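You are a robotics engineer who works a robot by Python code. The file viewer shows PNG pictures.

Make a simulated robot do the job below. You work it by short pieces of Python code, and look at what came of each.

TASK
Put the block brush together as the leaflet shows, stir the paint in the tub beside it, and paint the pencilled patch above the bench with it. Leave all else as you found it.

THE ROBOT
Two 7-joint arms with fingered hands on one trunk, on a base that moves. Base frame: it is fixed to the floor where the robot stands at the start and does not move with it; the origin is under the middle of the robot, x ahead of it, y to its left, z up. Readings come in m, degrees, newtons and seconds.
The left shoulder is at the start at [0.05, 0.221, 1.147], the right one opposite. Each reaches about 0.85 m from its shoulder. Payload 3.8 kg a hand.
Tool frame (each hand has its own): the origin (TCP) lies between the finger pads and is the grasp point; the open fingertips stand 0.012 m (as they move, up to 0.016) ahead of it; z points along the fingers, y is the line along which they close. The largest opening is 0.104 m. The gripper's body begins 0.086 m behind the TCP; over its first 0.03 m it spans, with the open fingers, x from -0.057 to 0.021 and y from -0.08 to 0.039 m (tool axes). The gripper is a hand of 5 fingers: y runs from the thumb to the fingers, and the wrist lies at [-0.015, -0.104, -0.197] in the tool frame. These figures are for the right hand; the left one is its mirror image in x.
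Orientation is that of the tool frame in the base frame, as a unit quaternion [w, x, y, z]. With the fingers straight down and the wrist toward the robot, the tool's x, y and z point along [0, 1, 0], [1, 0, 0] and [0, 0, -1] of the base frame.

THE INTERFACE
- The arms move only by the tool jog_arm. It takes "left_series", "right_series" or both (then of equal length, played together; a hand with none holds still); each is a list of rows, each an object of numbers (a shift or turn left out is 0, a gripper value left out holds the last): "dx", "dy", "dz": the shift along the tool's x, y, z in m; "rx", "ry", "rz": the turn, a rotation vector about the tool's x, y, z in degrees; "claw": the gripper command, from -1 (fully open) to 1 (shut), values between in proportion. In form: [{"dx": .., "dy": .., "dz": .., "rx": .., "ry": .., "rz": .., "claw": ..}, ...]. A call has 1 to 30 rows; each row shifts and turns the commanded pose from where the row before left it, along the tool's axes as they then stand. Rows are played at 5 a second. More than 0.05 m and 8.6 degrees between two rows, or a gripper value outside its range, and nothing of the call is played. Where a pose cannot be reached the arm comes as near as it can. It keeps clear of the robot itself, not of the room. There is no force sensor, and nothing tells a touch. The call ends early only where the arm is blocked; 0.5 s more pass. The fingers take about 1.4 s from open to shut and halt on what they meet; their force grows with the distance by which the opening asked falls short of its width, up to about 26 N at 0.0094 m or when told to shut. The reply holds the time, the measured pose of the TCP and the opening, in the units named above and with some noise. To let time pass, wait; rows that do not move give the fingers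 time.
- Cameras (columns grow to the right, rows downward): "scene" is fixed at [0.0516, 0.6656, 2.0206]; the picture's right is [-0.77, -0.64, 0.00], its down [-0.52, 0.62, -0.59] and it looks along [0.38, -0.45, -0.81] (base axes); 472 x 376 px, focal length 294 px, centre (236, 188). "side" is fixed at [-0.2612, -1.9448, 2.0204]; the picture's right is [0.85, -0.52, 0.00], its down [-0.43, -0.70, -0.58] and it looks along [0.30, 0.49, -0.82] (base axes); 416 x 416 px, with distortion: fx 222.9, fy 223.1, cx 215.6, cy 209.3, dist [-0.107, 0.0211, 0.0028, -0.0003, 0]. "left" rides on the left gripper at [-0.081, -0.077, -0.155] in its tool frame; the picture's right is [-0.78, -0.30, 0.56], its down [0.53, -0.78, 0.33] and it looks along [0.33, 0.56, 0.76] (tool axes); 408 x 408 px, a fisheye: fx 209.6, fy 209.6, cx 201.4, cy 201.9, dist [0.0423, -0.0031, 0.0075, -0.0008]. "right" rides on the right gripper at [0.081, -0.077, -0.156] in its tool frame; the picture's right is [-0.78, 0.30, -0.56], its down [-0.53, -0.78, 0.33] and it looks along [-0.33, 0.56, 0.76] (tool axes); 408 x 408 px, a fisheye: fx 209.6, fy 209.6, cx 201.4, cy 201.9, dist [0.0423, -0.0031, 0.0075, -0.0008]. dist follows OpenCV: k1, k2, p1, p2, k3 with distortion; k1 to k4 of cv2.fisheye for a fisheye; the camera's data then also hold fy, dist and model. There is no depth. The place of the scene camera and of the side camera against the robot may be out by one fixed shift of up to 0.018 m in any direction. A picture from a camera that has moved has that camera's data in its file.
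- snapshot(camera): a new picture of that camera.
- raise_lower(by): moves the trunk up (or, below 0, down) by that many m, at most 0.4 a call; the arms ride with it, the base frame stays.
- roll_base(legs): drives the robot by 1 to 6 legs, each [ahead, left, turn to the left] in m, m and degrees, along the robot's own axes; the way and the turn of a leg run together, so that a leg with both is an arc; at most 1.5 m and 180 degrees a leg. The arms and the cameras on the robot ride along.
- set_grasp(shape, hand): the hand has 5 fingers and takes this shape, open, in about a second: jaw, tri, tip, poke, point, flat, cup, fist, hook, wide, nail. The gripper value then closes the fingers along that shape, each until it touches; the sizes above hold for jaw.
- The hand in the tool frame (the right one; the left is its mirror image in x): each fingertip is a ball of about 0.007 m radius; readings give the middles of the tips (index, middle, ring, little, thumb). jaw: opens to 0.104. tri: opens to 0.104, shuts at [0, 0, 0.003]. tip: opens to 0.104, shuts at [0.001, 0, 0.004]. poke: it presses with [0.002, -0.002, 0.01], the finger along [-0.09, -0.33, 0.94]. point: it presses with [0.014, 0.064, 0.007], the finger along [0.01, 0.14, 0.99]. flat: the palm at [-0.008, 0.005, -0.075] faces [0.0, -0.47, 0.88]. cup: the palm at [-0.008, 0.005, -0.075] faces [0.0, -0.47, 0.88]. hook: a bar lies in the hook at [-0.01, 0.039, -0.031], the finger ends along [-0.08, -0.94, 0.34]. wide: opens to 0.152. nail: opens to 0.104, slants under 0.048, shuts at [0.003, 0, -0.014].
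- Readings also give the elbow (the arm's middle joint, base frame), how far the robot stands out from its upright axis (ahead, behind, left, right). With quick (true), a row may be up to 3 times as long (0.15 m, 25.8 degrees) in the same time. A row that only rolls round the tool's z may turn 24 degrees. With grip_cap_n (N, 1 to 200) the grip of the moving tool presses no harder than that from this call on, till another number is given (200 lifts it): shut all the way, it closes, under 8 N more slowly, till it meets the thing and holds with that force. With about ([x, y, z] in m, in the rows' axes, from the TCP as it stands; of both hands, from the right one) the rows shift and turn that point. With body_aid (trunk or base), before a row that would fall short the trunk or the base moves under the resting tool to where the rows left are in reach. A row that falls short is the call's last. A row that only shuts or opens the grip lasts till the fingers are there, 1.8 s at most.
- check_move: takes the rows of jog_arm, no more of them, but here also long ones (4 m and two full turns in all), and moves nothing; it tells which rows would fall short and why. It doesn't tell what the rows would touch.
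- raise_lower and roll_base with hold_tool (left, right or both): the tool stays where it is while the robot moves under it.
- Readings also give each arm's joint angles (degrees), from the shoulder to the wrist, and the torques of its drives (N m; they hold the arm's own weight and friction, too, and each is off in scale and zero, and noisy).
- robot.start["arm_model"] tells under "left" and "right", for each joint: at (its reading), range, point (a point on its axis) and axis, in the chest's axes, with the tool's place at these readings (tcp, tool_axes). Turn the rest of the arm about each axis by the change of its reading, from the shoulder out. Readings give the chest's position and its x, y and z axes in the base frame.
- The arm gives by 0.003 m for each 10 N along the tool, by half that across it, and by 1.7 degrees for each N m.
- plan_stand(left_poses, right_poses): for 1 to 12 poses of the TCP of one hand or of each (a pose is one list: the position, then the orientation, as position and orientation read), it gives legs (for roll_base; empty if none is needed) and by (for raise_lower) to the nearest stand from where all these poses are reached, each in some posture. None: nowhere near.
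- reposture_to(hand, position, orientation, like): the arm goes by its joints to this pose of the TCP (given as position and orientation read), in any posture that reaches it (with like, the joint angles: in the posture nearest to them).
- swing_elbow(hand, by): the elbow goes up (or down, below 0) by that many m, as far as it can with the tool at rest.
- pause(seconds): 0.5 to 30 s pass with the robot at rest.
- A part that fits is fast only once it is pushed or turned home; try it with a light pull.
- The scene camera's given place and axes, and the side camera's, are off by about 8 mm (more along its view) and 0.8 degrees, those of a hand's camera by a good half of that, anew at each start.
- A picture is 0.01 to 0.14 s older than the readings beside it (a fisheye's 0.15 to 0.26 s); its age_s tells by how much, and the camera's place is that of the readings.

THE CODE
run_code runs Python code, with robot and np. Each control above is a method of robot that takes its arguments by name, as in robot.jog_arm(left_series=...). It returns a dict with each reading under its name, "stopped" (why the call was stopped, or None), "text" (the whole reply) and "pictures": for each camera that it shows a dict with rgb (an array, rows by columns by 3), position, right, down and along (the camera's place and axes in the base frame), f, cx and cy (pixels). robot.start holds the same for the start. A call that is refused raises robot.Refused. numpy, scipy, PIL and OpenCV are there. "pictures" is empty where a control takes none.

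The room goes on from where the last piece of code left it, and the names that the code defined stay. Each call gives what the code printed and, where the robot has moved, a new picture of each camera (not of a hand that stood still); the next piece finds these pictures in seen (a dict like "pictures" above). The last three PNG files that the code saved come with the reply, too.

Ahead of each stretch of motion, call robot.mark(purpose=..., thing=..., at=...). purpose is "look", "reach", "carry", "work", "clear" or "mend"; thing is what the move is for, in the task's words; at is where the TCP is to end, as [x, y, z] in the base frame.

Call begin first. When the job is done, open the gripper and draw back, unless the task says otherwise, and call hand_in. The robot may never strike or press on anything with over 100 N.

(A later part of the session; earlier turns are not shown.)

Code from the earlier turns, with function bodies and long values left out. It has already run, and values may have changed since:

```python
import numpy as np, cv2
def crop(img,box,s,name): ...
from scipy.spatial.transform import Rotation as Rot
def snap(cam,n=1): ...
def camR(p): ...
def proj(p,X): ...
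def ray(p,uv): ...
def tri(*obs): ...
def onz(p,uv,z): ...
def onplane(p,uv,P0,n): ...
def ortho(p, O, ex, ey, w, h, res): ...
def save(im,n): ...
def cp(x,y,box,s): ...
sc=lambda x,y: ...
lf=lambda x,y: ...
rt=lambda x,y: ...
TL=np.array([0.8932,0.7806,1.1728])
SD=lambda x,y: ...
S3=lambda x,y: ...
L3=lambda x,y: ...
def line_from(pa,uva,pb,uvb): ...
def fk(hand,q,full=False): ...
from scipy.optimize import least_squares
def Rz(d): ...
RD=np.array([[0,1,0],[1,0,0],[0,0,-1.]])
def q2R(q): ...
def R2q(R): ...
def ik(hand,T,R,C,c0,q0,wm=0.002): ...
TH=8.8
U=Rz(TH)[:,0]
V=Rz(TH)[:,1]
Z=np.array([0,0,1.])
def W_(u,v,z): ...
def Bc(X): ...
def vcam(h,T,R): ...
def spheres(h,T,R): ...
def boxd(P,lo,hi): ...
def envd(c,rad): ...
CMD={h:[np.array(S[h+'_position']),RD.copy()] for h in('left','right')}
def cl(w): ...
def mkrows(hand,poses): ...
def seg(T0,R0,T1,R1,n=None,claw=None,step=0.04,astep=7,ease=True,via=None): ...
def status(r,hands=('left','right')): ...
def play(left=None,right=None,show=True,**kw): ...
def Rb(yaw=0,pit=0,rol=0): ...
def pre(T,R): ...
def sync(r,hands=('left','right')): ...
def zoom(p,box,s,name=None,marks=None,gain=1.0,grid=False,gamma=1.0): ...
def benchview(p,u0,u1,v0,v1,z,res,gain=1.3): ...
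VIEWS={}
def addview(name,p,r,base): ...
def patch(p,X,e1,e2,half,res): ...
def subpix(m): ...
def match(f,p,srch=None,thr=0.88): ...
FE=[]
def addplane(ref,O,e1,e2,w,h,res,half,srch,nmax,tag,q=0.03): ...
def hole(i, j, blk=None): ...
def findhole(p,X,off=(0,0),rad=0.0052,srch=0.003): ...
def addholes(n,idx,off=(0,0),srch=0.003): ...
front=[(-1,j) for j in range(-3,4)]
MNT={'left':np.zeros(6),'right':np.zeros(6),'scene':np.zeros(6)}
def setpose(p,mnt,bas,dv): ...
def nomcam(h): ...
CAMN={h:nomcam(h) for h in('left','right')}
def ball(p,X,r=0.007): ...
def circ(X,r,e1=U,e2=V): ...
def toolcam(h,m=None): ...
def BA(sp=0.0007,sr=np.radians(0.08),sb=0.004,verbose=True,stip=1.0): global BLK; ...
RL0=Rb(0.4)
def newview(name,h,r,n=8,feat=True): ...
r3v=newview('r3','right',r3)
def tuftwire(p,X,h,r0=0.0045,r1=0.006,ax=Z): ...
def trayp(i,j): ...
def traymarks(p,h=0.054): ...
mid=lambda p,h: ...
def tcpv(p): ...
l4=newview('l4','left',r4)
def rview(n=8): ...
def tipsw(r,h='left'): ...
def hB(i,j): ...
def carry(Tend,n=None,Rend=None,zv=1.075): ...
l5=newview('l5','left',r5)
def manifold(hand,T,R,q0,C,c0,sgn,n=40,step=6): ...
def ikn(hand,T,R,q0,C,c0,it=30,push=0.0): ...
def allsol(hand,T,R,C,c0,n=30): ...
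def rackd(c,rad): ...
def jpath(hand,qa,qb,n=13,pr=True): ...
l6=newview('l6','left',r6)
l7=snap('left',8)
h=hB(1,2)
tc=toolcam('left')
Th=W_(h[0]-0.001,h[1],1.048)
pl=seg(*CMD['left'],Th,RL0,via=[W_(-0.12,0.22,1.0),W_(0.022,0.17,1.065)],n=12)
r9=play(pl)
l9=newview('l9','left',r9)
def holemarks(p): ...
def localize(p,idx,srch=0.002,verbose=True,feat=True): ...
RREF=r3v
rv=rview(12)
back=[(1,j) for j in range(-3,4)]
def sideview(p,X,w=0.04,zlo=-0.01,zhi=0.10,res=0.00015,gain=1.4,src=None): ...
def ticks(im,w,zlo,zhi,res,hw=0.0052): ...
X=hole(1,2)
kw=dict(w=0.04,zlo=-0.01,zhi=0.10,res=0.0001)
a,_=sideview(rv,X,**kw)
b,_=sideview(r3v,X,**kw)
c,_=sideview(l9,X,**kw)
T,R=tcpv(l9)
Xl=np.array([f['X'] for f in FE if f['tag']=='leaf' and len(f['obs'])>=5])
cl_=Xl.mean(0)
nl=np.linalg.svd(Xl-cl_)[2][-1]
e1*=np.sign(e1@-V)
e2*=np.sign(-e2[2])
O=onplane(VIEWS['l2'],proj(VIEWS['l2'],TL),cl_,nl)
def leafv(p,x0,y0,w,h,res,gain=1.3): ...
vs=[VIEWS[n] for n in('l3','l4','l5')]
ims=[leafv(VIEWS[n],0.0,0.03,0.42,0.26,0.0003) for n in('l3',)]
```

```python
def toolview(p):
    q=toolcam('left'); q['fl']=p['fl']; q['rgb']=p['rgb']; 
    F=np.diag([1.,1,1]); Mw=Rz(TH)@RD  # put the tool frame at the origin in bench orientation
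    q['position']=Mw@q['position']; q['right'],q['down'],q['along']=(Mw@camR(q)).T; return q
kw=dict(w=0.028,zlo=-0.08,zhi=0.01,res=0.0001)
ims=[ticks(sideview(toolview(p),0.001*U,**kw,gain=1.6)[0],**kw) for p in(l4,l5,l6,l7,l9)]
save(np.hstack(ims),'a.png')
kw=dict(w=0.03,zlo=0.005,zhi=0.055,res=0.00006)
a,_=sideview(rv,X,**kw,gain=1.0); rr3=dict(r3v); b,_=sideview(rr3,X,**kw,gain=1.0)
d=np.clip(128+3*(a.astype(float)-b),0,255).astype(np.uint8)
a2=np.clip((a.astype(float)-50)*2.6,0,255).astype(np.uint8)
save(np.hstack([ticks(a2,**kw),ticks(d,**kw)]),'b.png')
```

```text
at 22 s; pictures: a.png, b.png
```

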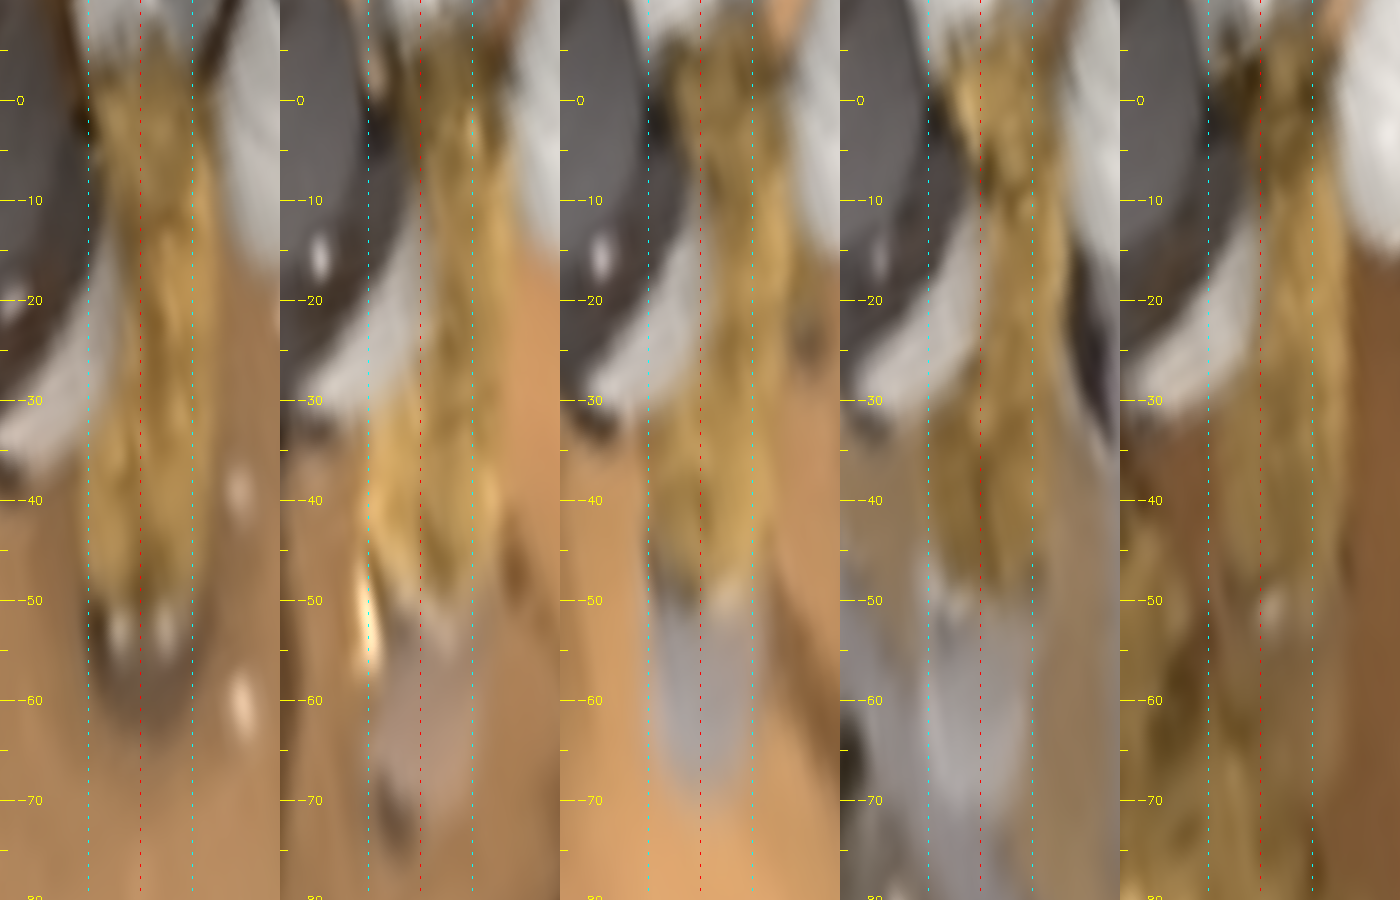

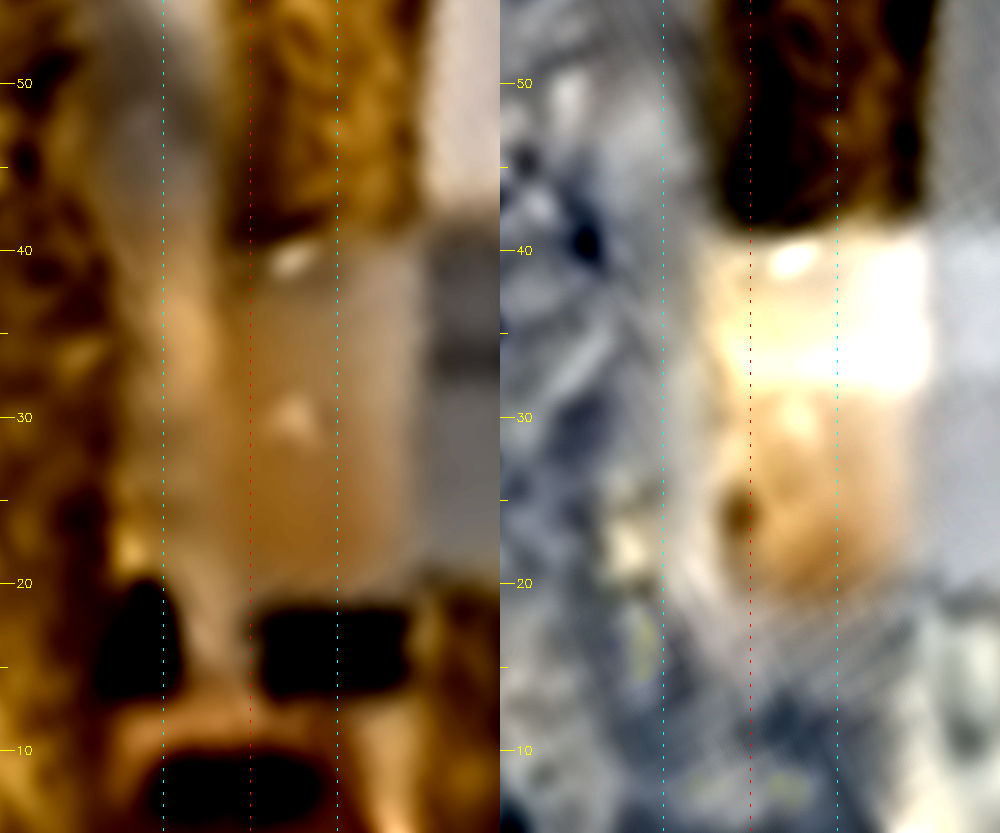

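```python
def rel(du,dv,dz,h='left'): return CMD[h][0]+du*U+dv*V+dz*Z
T=rel(-0.00385,0.001,-0.016)
robot.mark(purpose='carry',thing='light tuft to the back row of the block',at=T.tolist())
r10=play(seg(*CMD['left'],T,RL0,n=3))
def look(r,ij,name='a.png',lidx=None,ridx=None,zhi=0.085,show=True,gain=1.4):
    global RREF
    p=snap('left',6); p['name']='left'; p['gray']=p['fl'].mean(2).astype(np.float32); p['T']=np.array(r['left_position']); p['R']=q2R(r['left_orientation']); p['raw']={k:np.array(p[k]) for k in('position','right','down','along')}
    setpose(p,MNT['left'],np.zeros(3),np.r_[0.5*(p['T']+p['R']@CAMN['left'][0]-p['raw']['position']),0,0,0])
    localize(p,lidx if lidx is not None else LIDX,srch=0.003,verbose=show)
    q=rview(8); localize(q,ridx if ridx is not None else RIDX,verbose=show); RREF=q
    Xh=hole(*ij); kw=dict(w=0.06,zlo=-0.01,zhi=zhi,res=0.0001); kw2=dict(kw,w=0.04)
    a,ea=sideview(q,Xh,**kw,gain=gain); b,eb=sideview(p,Xh,**kw2,gain=gain)
    T,R=tcpv(p); print('tcp-hole mm',np.round((Bc(T)-Bc(Xh))*1000,1),'tcp-cmd',np.round((Bc(T)-Bc(CMD['left'][0]))*1000,1),'e',np.round([ea@U,ea@V,eb@U,eb@V],2))
    if name: save(np.hstack([ticks(a,**kw),ticks(b,**kw2)]),name)
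    return p,q
LIDX=front+[(0,3),(0,-3),(1,-3)]; RIDX=front+[(0,-3)]+[(1,j) for j in range(-3,2)]
p10,q10=look(r10,(1,2))
zoom(p10,(180,170,330,310),7,'b.png',gain=1.4)
```

```text
t 23.2 stopped None chest [0.0771, 0.3334, 1.1509] base [0.0692, 0.3319, 9.0]
left B [0.0185 0.0372 1.0364] err mm [ 0.8 -0.5  4.4] deg [-0.14 -0.34  0.04] w 0.0055 q [82.7, 12.4, -55.7, 86.4, 37.2, -98.8, 53.6]
left holes 10 rms 0.14 feat 45 shift [ 0.3  0.6 -1.4] [-0.04  0.01  0.07]
right holes 12 rms 0.07 feat 47 shift [-0.3 -0.3  1.1] [-0.04  0.1  -0.02]
tcp-hole mm [-2.8  2.3 72.1] tcp-cmd [1.9 0.9 4.8] e [ 1.   -0.07  0.67 -0.74]
at 23 s; pictures: scene, left, side, a.png, b.png
```

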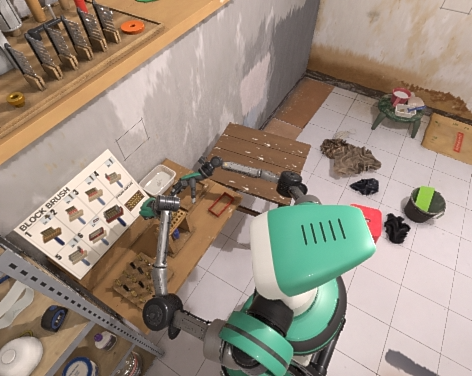

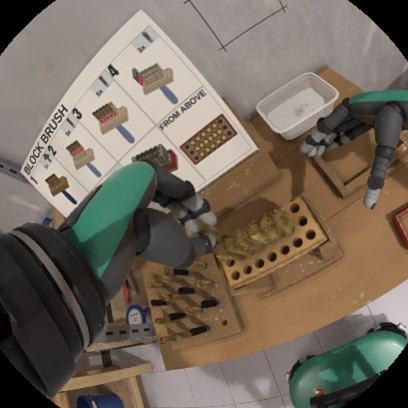

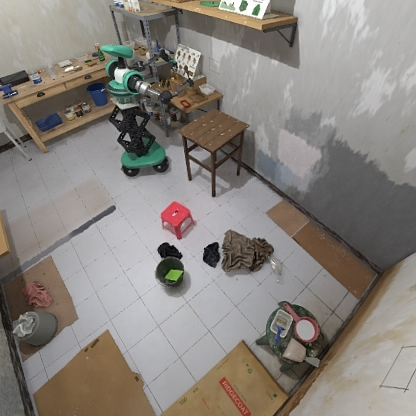

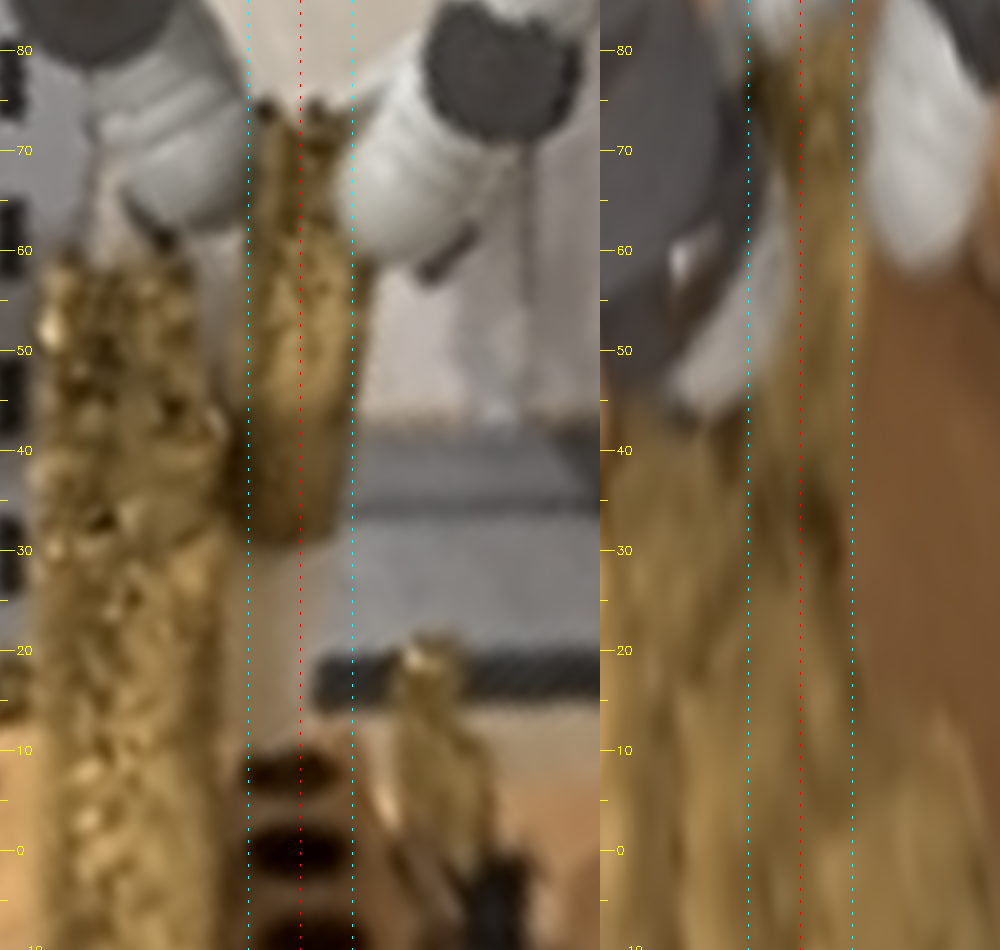

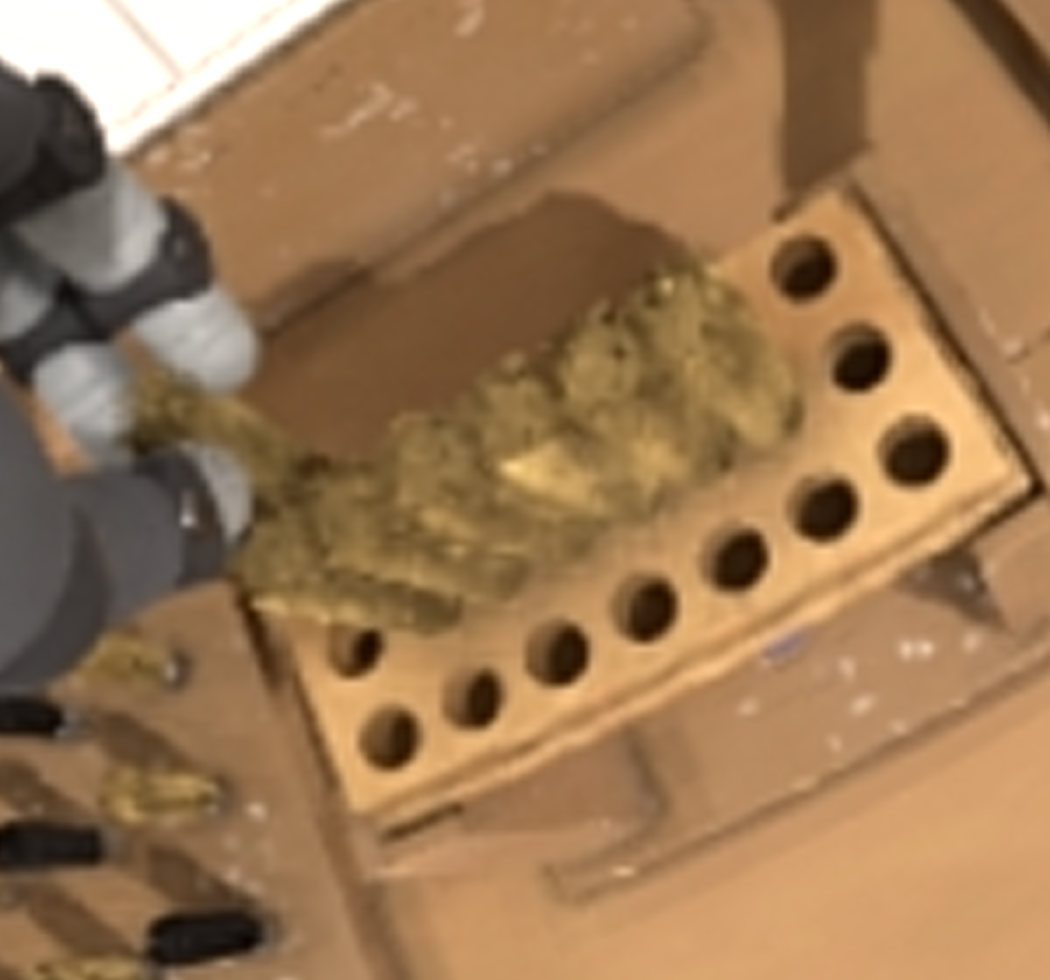

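```python
C=np.array(r9['chest axes']).T; c0=np.array(r9['chest position'])
for b,yaw in [((0.022,0.036,1.03),-70),((0.022,-0.03,1.03),-70),((-0.014,0.036,1.03),-110),((-0.014,-0.03,1.03),-110)]:
    q,e,m=ikn('left',W_(*b),Rb(yaw),[95,20,-70,90,70,-80,0],C,c0,push=20); print(b,yaw,np.round(q),round(m))
def Rl(yaw,lean=0,leanv=0):  # lean: top of the tuft toward +u ; leanv: top toward +v
    return Rot.from_rotvec(np.radians(lean)*V-np.radians(leanv)*U).as_matrix()@Rb(yaw)
RB=Rl(-70,2.5)
T0=CMD['left'][0]; Tu=rel(0.001,0,0.012); Te=hole(1,2)+0.078*Z+0.0025*U
pl=[[Tu,RL0,None]]+seg(Tu,RL0,Te,RB,n=10)
print(robot.check_move(left_series=mkrows('left',pl))['text'])
robot.mark(purpose='mend',thing='light tuft: turn the fingers clear of the middle row',at=Te.tolist())
r11=play(pl); print(r11['left_fingertips'])
LIDX=front+[(0,3),(0,-3)]
p11,q11=look(r11,(1,2))
zoom(p11,(170,150,330,310),7,'b.png',holemarks(p11),gain=1.4)
```

```text
(0.022, 0.036, 1.03) -70 [ 92.  21. -66.  70.  91. -75. -24.] 40
(0.022, -0.03, 1.03) -70 [ 94.  10. -67.  62.  89. -73. -21.] 33
(-0.014, 0.036, 1.03) -110 [ 97.  13. -70.  54. 112. -91. -66.] 24
(-0.014, -0.03, 1.03) -110 [ 98.   1. -69.  43. 109. -90. -66.] 24
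every row is in reach
left fingertips at the last pose, as now bent (base frame): [[0.658, 0.402, 1.038], [0.673, 0.412, 1.036], [0.683, 0.434, 1.107], [0.693, 0.44, 1.111], [0.657, 0.424, 1.04]]
t 25.8 stopped None chest [0.0795, 0.3342, 1.1525] base [0.0692, 0.3319, 9.0]
left B [0.0252 0.0359 1.0419] err mm [ 0.3 -0.4 -0.8] deg [ 0.04 -0.19  0.05] w 0.0036 q [84.0, 11.6, -45.3, 64.6, 75.5, -87.8, -26.2]
[[-0.0088, 0.0105, 0.0034], [0.0094, 0.0081, 0.0041], [0.0258, -0.0054, -0.066], [0.0371, -0.0058, -0.0709], [0.0002, -0.011, 0.0032]]
left holes 7 rms 0.06 feat 3 shift [ 1.3  1.  -1.8] [-0.42  0.13  1.13]
right holes 13 rms 0.09 feat 46 shift [ 0.8  0.  -0.7] [ 0.01  0.03 -0.02]
tcp-hole mm [ 5.6  1.5 76.2] tcp-cmd [ 3.1  1.5 -1.8] e [ 1.   -0.06 -0.49 -0.87]
at 26 s; pictures: scene, left, side, a.png, b.png
```

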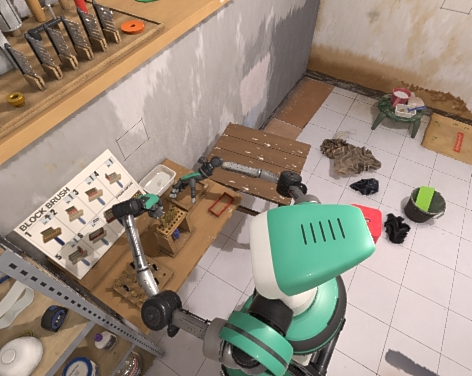

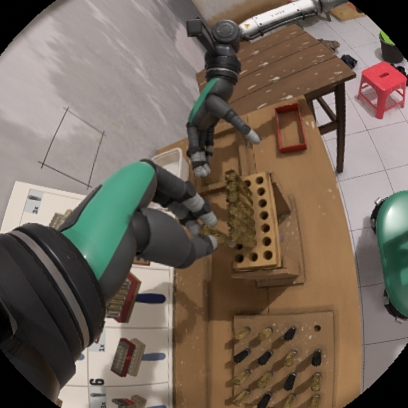

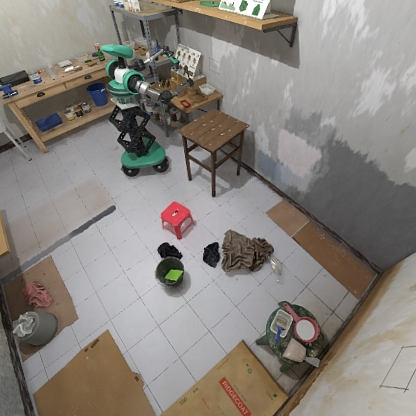

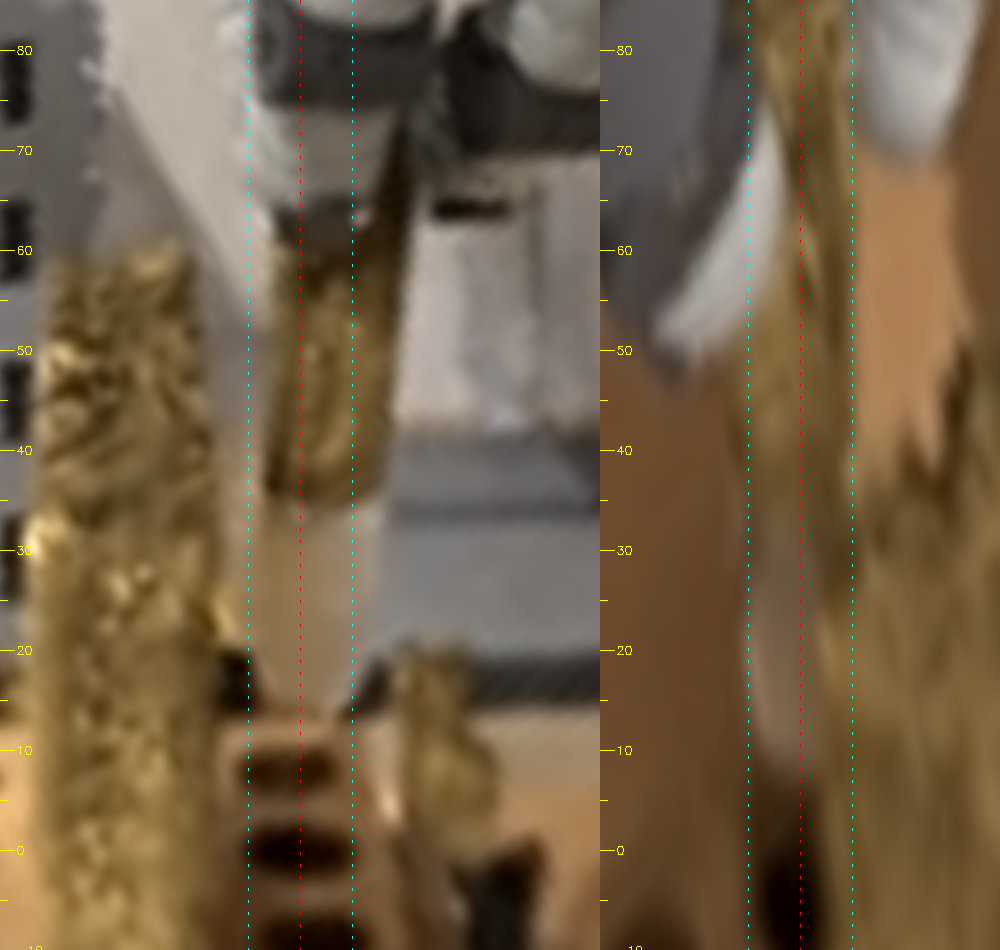

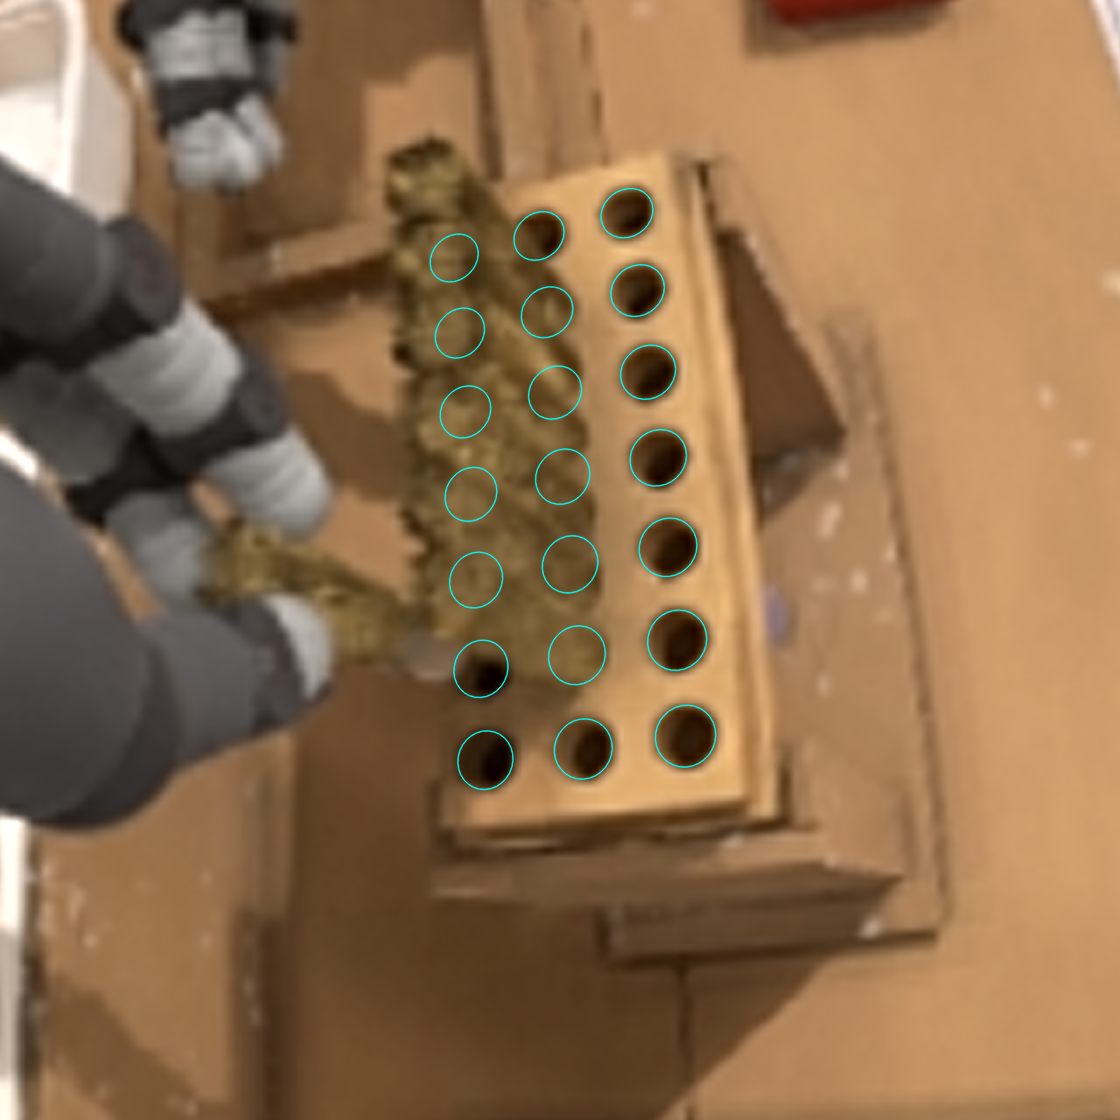

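```python
l11=newview('l11','left',r11,feat=False)
for f in FE:
    if len(f['obs'])>=2:
        o=match(f,l11,srch=10,thr=0.85)
        if o is not None: f['obs']['l11']=o
addholes('l11',front+[(0,3),(0,-3),(1,3)],srch=0.004)
n0=len(FE)
addplane('l11',W_(0.1,0.32,0.815),-V,-U,0.2,0.19,0.0005,12,10,30,'tray',0.01)
addplane('l11',W_(0.1,0.12,0.80),-V,-U,0.47,0.25,0.0008,12,10,50,'bench',0.01)
addplane('l11',W_(0.366,-0.08,1.17),-V,-Z,0.28,0.2,0.001,16,10,6,'wall')
addplane('l11',[1.05,-0.05,0.719],np.array([0,-1.,0]),np.array([-1.,0,0]),0.55,0.65,0.002,12,8,25,'table')
addplane('l11',[0.5,0.9,0],np.array([0,-1.,0]),np.array([-1.,0,0]),1.5,0.5,0.003,14,8,30,'floor',0.005)
for f in FE[n0:]:
    for n,p in VIEWS.items():
        if n not in f['obs']:
            o=match(f,p,srch=8)
            if o is not None: f['obs'][n]=o
BA(verbose=2)
localize(q11,RIDX)
kw=dict(w=0.03,zlo=-0.008,zhi=0.06,res=0.00007)
a,_=sideview(q11,hole(1,2),**kw,gain=1.6); b,_=sideview(l11,hole(1,2),**kw,gain=2.0)
save(np.hstack([ticks(a,**kw),ticks(b,**kw)]),'a.png')
T,R=tcpv(l11); print(Bc(T),Bc(CMD['left'][0]),Rot.from_matrix(R@CMD['left'][1].T).as_rotvec(degrees=True),hB(1,2))
```

```text
it 39 cost 1916.6173249145265 {'l0': (98, 0.08, 11, 0.2), 'r0': (78, 0.13, 9, 0.09), 'l1': (79, 0.11, 0, 0), 'r1': (63, 0.09, 0, 0), 'l2': (85, 0.07, 10, 0.06), 'r2': (53, 0.06, 12, 0.17), 's0': (99, 0.11, 0, 0), 'l3': (37, 0.1, 7, 0.06), 'r3': (48, 0.07, 13, 0.08), 'l4': (22, 0.07, 0, 0), 'l5': (65, 0.06, 10, 0.07), 'l6': (62, 0.07, 0, 0), 'l9': (63, 0.07, 10, 0.23), 'l11': (58, 0.14, 10, 0.1), 'tipsleft': [[0.5, -0.8], [-0.7, 0.9], [-0.6, 1.3], [0.8, 0.4], [-0.7, -0.7]], 'tipsright': [[0.1, 0.3], [0.1, -0.2], [-0.1, 0.4], [0.7, -0.5]]}
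left [-0.4729  4.1797 -9.8002] [-0.1965 -0.0551  0.0806] sd [0.377  0.399  0.7011]
right [ 4.282   0.8786 -1.6367] [ 0.2148  0.0909 -0.1381] sd [0.4389 0.4584 0.7554]
scene [ 6.6393  1.2769 -5.1947] [-0.2711 -0.3893 -0.0358] sd [1.7597 1.752  1.7981]
base [ 0.0005  0.0014 -0.0009] BLK [0.0046 0.0032 0.9649 0.2912 0.0165 0.0181] [0.0004 0.0004 0.0006 0.0008 0.     0.    ]
l0 dv [-1.2 -0.2 -1.2] [-0.04  0.07 -0.12] tcp-says [-0.9  0.1 -1.4]
r0 dv [-0.3  0.9  1. ] [-0.08  0.04  0.02] tcp-says [-0.1 -0.3  0.7]
l1 dv [ 1.1 -1.5 -0.3] [ 0.14  0.23 -0.04] tcp-says [ 1.1 -0.9 -0.3]
r1 dv [0.4 0.4 0.3] [ 0.07 -0.04 -0.01] tcp-says [-0.2  0.1  1.1]
l2 dv [-0.5 -2.4  0.2] [ 0.16 -0.04 -0.2 ] tcp-says [ 0.7 -0.4  0.3]
r2 dv [-1.  -1.5 -1.1] [ 0.05  0.05 -0.05] tcp-says [ 0.4 -0.  -1.4]
l3 dv [ 0.9  0.4 -0. ] [-0.06 -0.   -0.1 ] tcp-says [-0.2 -1.4  0. ]
r3 dv [ 0.5  1.4 -0.1] [-0.04 -0.02  0.  ] tcp-says [-0.1  0.7  0.4]
l4 dv [ 0.8 -0.  -0.2] [-0.04 -0.01 -0.15] tcp-says [ 0.2 -0.2 -1.3]
l5 dv [-1.9  0.6  2.7] [-0.02 -0.18 -0.1 ] tcp-says [-1.3  0.5 -0.8]
l6 dv [ 0.6  1.6 -0.6] [-0.14 -0.06 -0.06] tcp-says [-0.5  1.4  0.2]
l9 dv [-0.7 -0.5 -1.3] [ 0.11  0.14 -0.15] tcp-says [-0.7 -0.8 -0.2]
l11 dv [ 0.1 -0.4 -1.1] [-0.15  0.01  0.91] tcp-says [-0.8 -1.5 -0.9]
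right holes 13 rms 0.08 feat 46 shift [-0.7 -0.4  0.2] [ 0.07 -0.16 -0.08]
[0.0274 0.0377 1.0421] [0.0249 0.0363 1.0427] [-0.2287 -0.3537  0.999 ] [0.0224 0.0362 0.9649]
at 26 s; pictures: a.png
```

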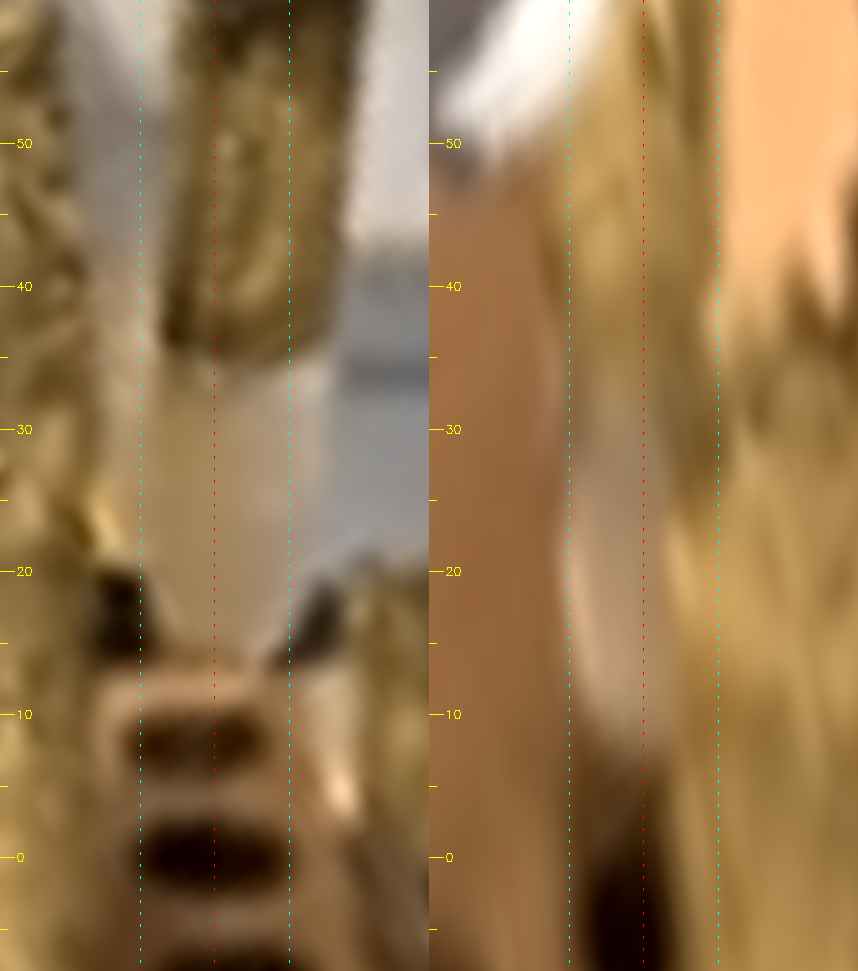

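```python
print(l11['age_s'],p11['age_s'])
rp=robot.pause(seconds=0.5); status(rp)
p=snap('left',8)
print(np.abs(p['fl']-l11['fl']).mean(),np.abs(p11['fl']-l11['fl']).mean(),p['age_s'])
p12,q12=look(rp,(1,2))
```

```text
0.19 0.19
t 26.3 stopped None chest [0.0794, 0.3342, 1.1525] base [0.0692, 0.3319, 9.0]
left B [0.0252 0.036  1.042 ] err mm [ 0.3 -0.3 -0.7] deg [-0.07 -0.22  0.16] w 0.0036 q [84.0, 11.7, -45.3, 64.7, 75.4, -87.8, -26.0]
right B [ 0.0431 -0.1206  0.9451] err mm [-0.2 -3.7  0.7] deg [-0.09  0.12 -0.12] w 0.1035 q [57.4, 47.0, -43.7, 75.8, -70.7, 54.7, -157.6]
10.0151415 4.6692033 0.198
left holes 9 rms 0.08 feat 24 shift [ 0.6  1.2 -0.6] [ 0.06 -0.07 -0.1 ]
right holes 13 rms 0.09 feat 46 shift [-0.1  0.1  0.1] [-0.01 -0.01 -0.01]
tcp-hole mm [ 4.6  1.3 77.3] tcp-cmd [ 2.2  1.2 -0.4] e [ 1.   -0.07 -0.49 -0.87]
at 26 s; pictures: scene, side, a.png
```

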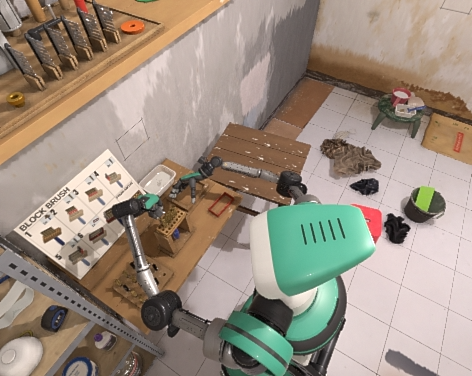

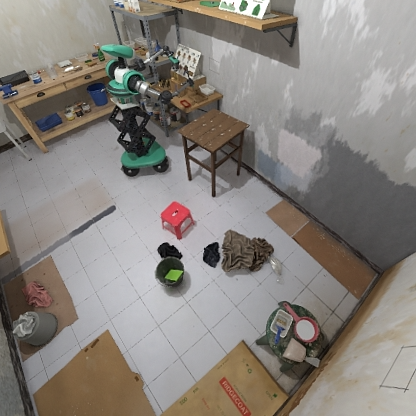

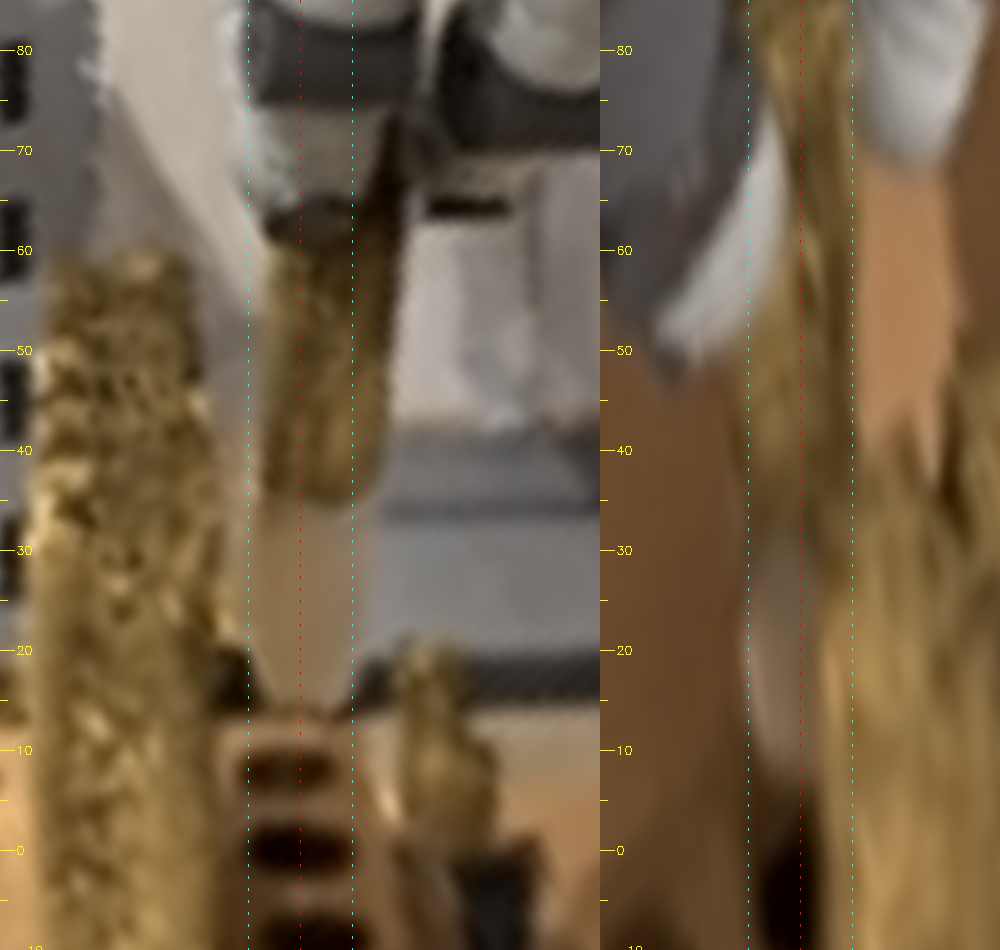

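```python
def about(tip,dR,shift):
    T,R=CMD['left']; return tip+dR@(T-tip)+shift,dR@R
def dlean(lu,lv): return Rot.from_rotvec(np.radians(lu)*V-np.radians(lv)*U).as_matrix()
tip=CMD['left'][0]-0.062*Z-0.005*U+0.003*V
T1,R1=about(tip,dlean(-2.5,3.5),-0.001*V-0.010*Z)
pl=[[T1+0.005*Z,R1,None],[T1,R1,None],[T1-0.005*Z,R1,None],[T1-0.009*Z,R1,None],[T1-0.010*Z,R1,None],[T1-0.010*Z,R1,None]]
robot.mark(purpose='carry',thing='light tuft into the back row of the block',at=pl[-1][0].tolist())
r13=play(pl); print(r13['left_fingertips'])
p13,q13=look(r13,(1,2),zhi=0.075)
```

```text
t 27.6 stopped None chest [0.0793, 0.3342, 1.1525] base [0.0692, 0.3319, 9.0]
left B [0.0238 0.0396 1.022 ] err mm [ 1.6  0.5 -0.9] deg [-0.1   0.1   0.23] w 0.0036 q [78.4, 15.1, -43.8, 71.1, 75.3, -83.6, -26.5]
[[-0.0088, 0.0105, 0.0034], [0.0094, 0.0081, 0.0041], [0.0258, -0.0054, -0.066], [0.0371, -0.0058, -0.0709], [0.0, -0.0101, 0.0028]]
left holes 9 rms 0.13 feat 21 shift [ 0.3  2.1 -0.3] [-0.02 -0.1  -0.12]
right holes 13 rms 0.08 feat 46 shift [0.1 0.2 0.1] [-0.01  0.01  0.01]
tcp-hole mm [ 2.5  5.3 57.6] tcp-cmd [ 2.8  2.4 -0.4] e [ 1.   -0.07 -0.55 -0.83]
at 28 s; pictures: scene, left, side, a.png
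```

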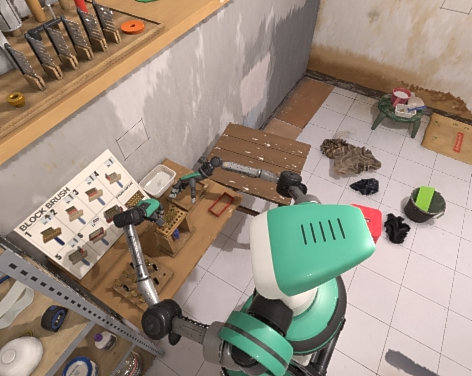

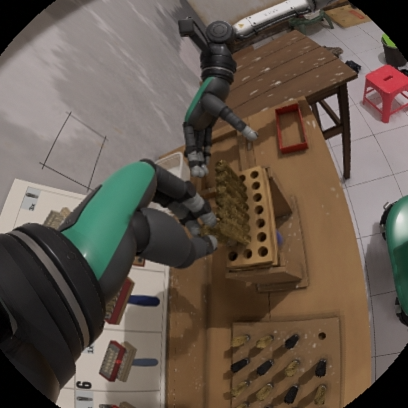

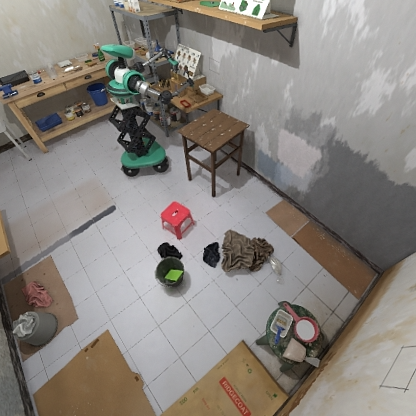

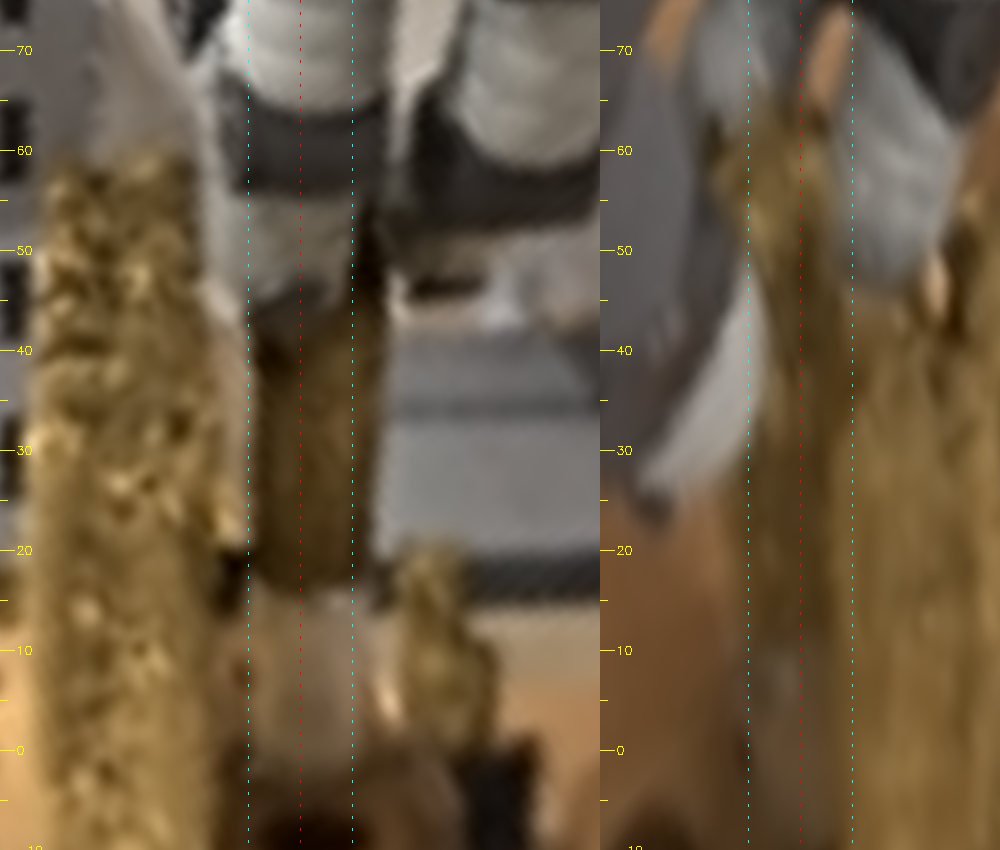

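```python
T,R=CMD['left']
robot.mark(purpose='clear',thing='light tuft standing in its hole',at=T.tolist())
r14=play([[T,R,cl(0.015)],[T,R,None]]); print(r14['left_fingertips'])
p14,q14=look(r14,(1,2),zhi=0.075)
```

```text
t 29.3 stopped None chest [0.0793, 0.3342, 1.1525] base [0.0692, 0.3319, 9.0]
left B [0.0239 0.0397 1.0222] err mm [ 1.6  0.6 -0.7] deg [-0.13  0.21  0.23] w 0.0129 q [78.4, 15.1, -43.8, 71.1, 75.3, -83.6, -26.5]
[[-0.009, 0.0142, 0.0037], [0.0088, 0.0141, 0.0039], [0.0254, -0.0071, -0.0579], [0.0368, -0.0077, -0.0638], [-0.0003, -0.0163, 0.0027]]
left holes 9 rms 0.09 feat 21 shift [ 0.1  2.  -0.8] [-0.03 -0.12 -0.14]
right holes 13 rms 0.09 feat 46 shift [ 0.  -0.2 -0.1] [ 0.02  0.   -0.01]
tcp-hole mm [ 2.6  5.3 57.4] tcp-cmd [ 2.8  2.4 -0.6] e [ 1.   -0.07 -0.55 -0.83]
at 29 s; pictures: scene, left, side, a.png
```

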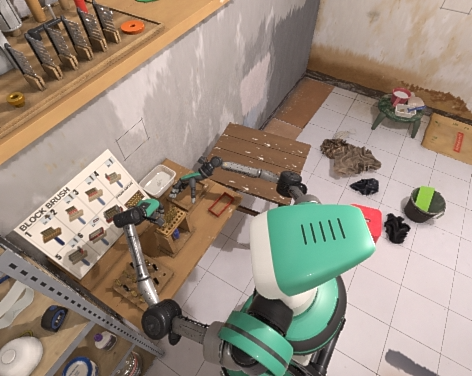

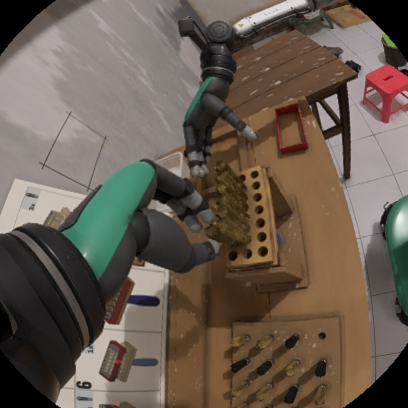

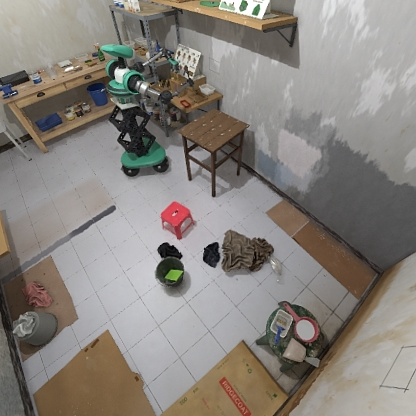

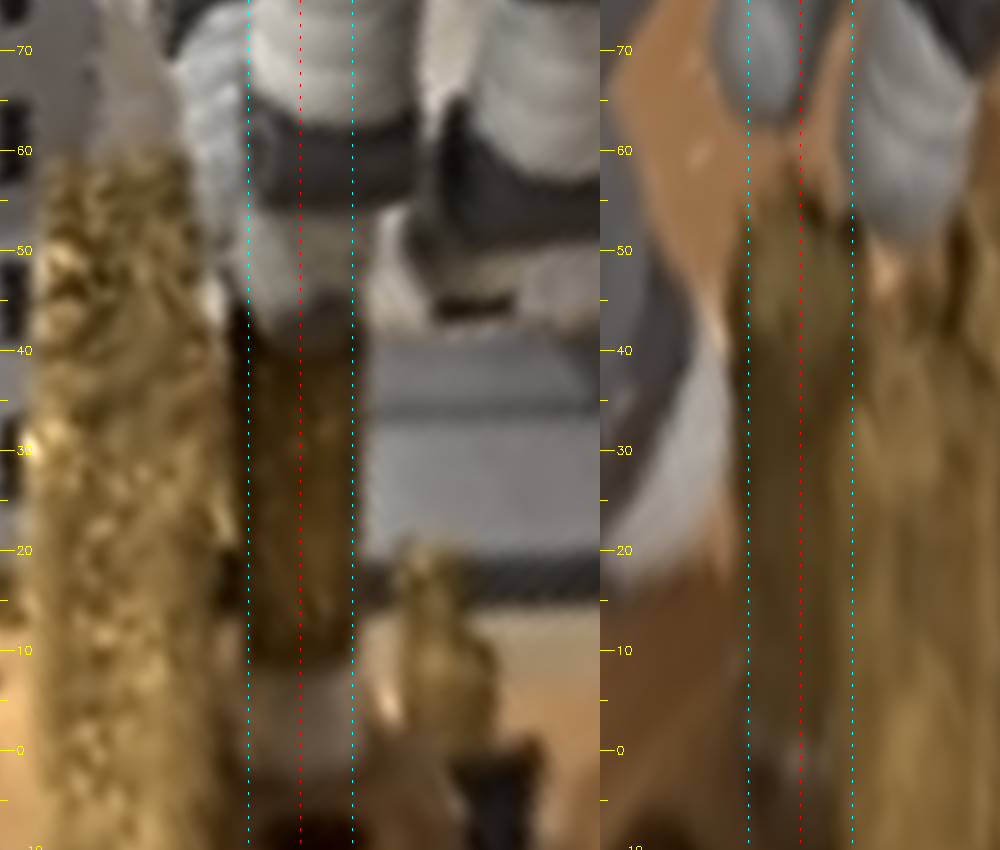

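```python
T,R=CMD['left']; sh=0.0036*U-0.0118*V
pl=[[T+0.010*Z,R,None],[T+0.011*Z+sh*0.7,R,1.0],[T+0.010*Z+sh,R,None],[T+0.005*Z+sh,R,None],[T-0.001*Z+sh,R,None],[T-0.005*Z+sh,R,None],[T-0.005*Z+sh,R,None]]
robot.mark(purpose='work',thing='press the light tuft home',at=pl[-1][0].tolist())
r15=play(pl); print(r15['left_fingertips'],r15['left_joint torques'],r14['left_joint torques'])
p15,q15=look(r15,(1,2),zhi=0.075,gain=1.8)
```

```text
t 31.2 stopped None chest [0.0765, 0.3358, 1.1526] base [0.0692, 0.3319, 9.0]
left B [0.0256 0.0279 1.0306] err mm [-0.2  0.6 12.7] deg [-0.04 -0.59  0.26] w 0.0 q [79.8, 13.0, -44.1, 68.9, 74.4, -83.3, -26.4]
[[-0.009, 0.0036, 0.0038], [0.0078, 0.0046, 0.0043], [0.0251, -0.0063, -0.0622], [0.0354, -0.0085, -0.0677], [0.0, -0.0032, 0.0018]] [8.03, -2.05, -0.65, 0.37, -0.31, -0.59, -0.16] [17.96, -0.45, 4.36, 2.93, 0.39, 0.91, -0.07]
left holes 9 rms 0.08 feat 21 shift [ 0.3  2.3 -0.8] [ 0.04 -0.14 -0.22]
right holes 3 rms 0.08 feat 30 shift [-1.9  0.8  0.9] [-0.06 -0.08 -0.  ]
tcp-hole mm [ 4.7 -6.2 64.7] tcp-cmd [ 1.3  2.8 11.7] e [ 1.   -0.07 -0.48 -0.88]
at 31 s; pictures: scene, left, side, a.png
```

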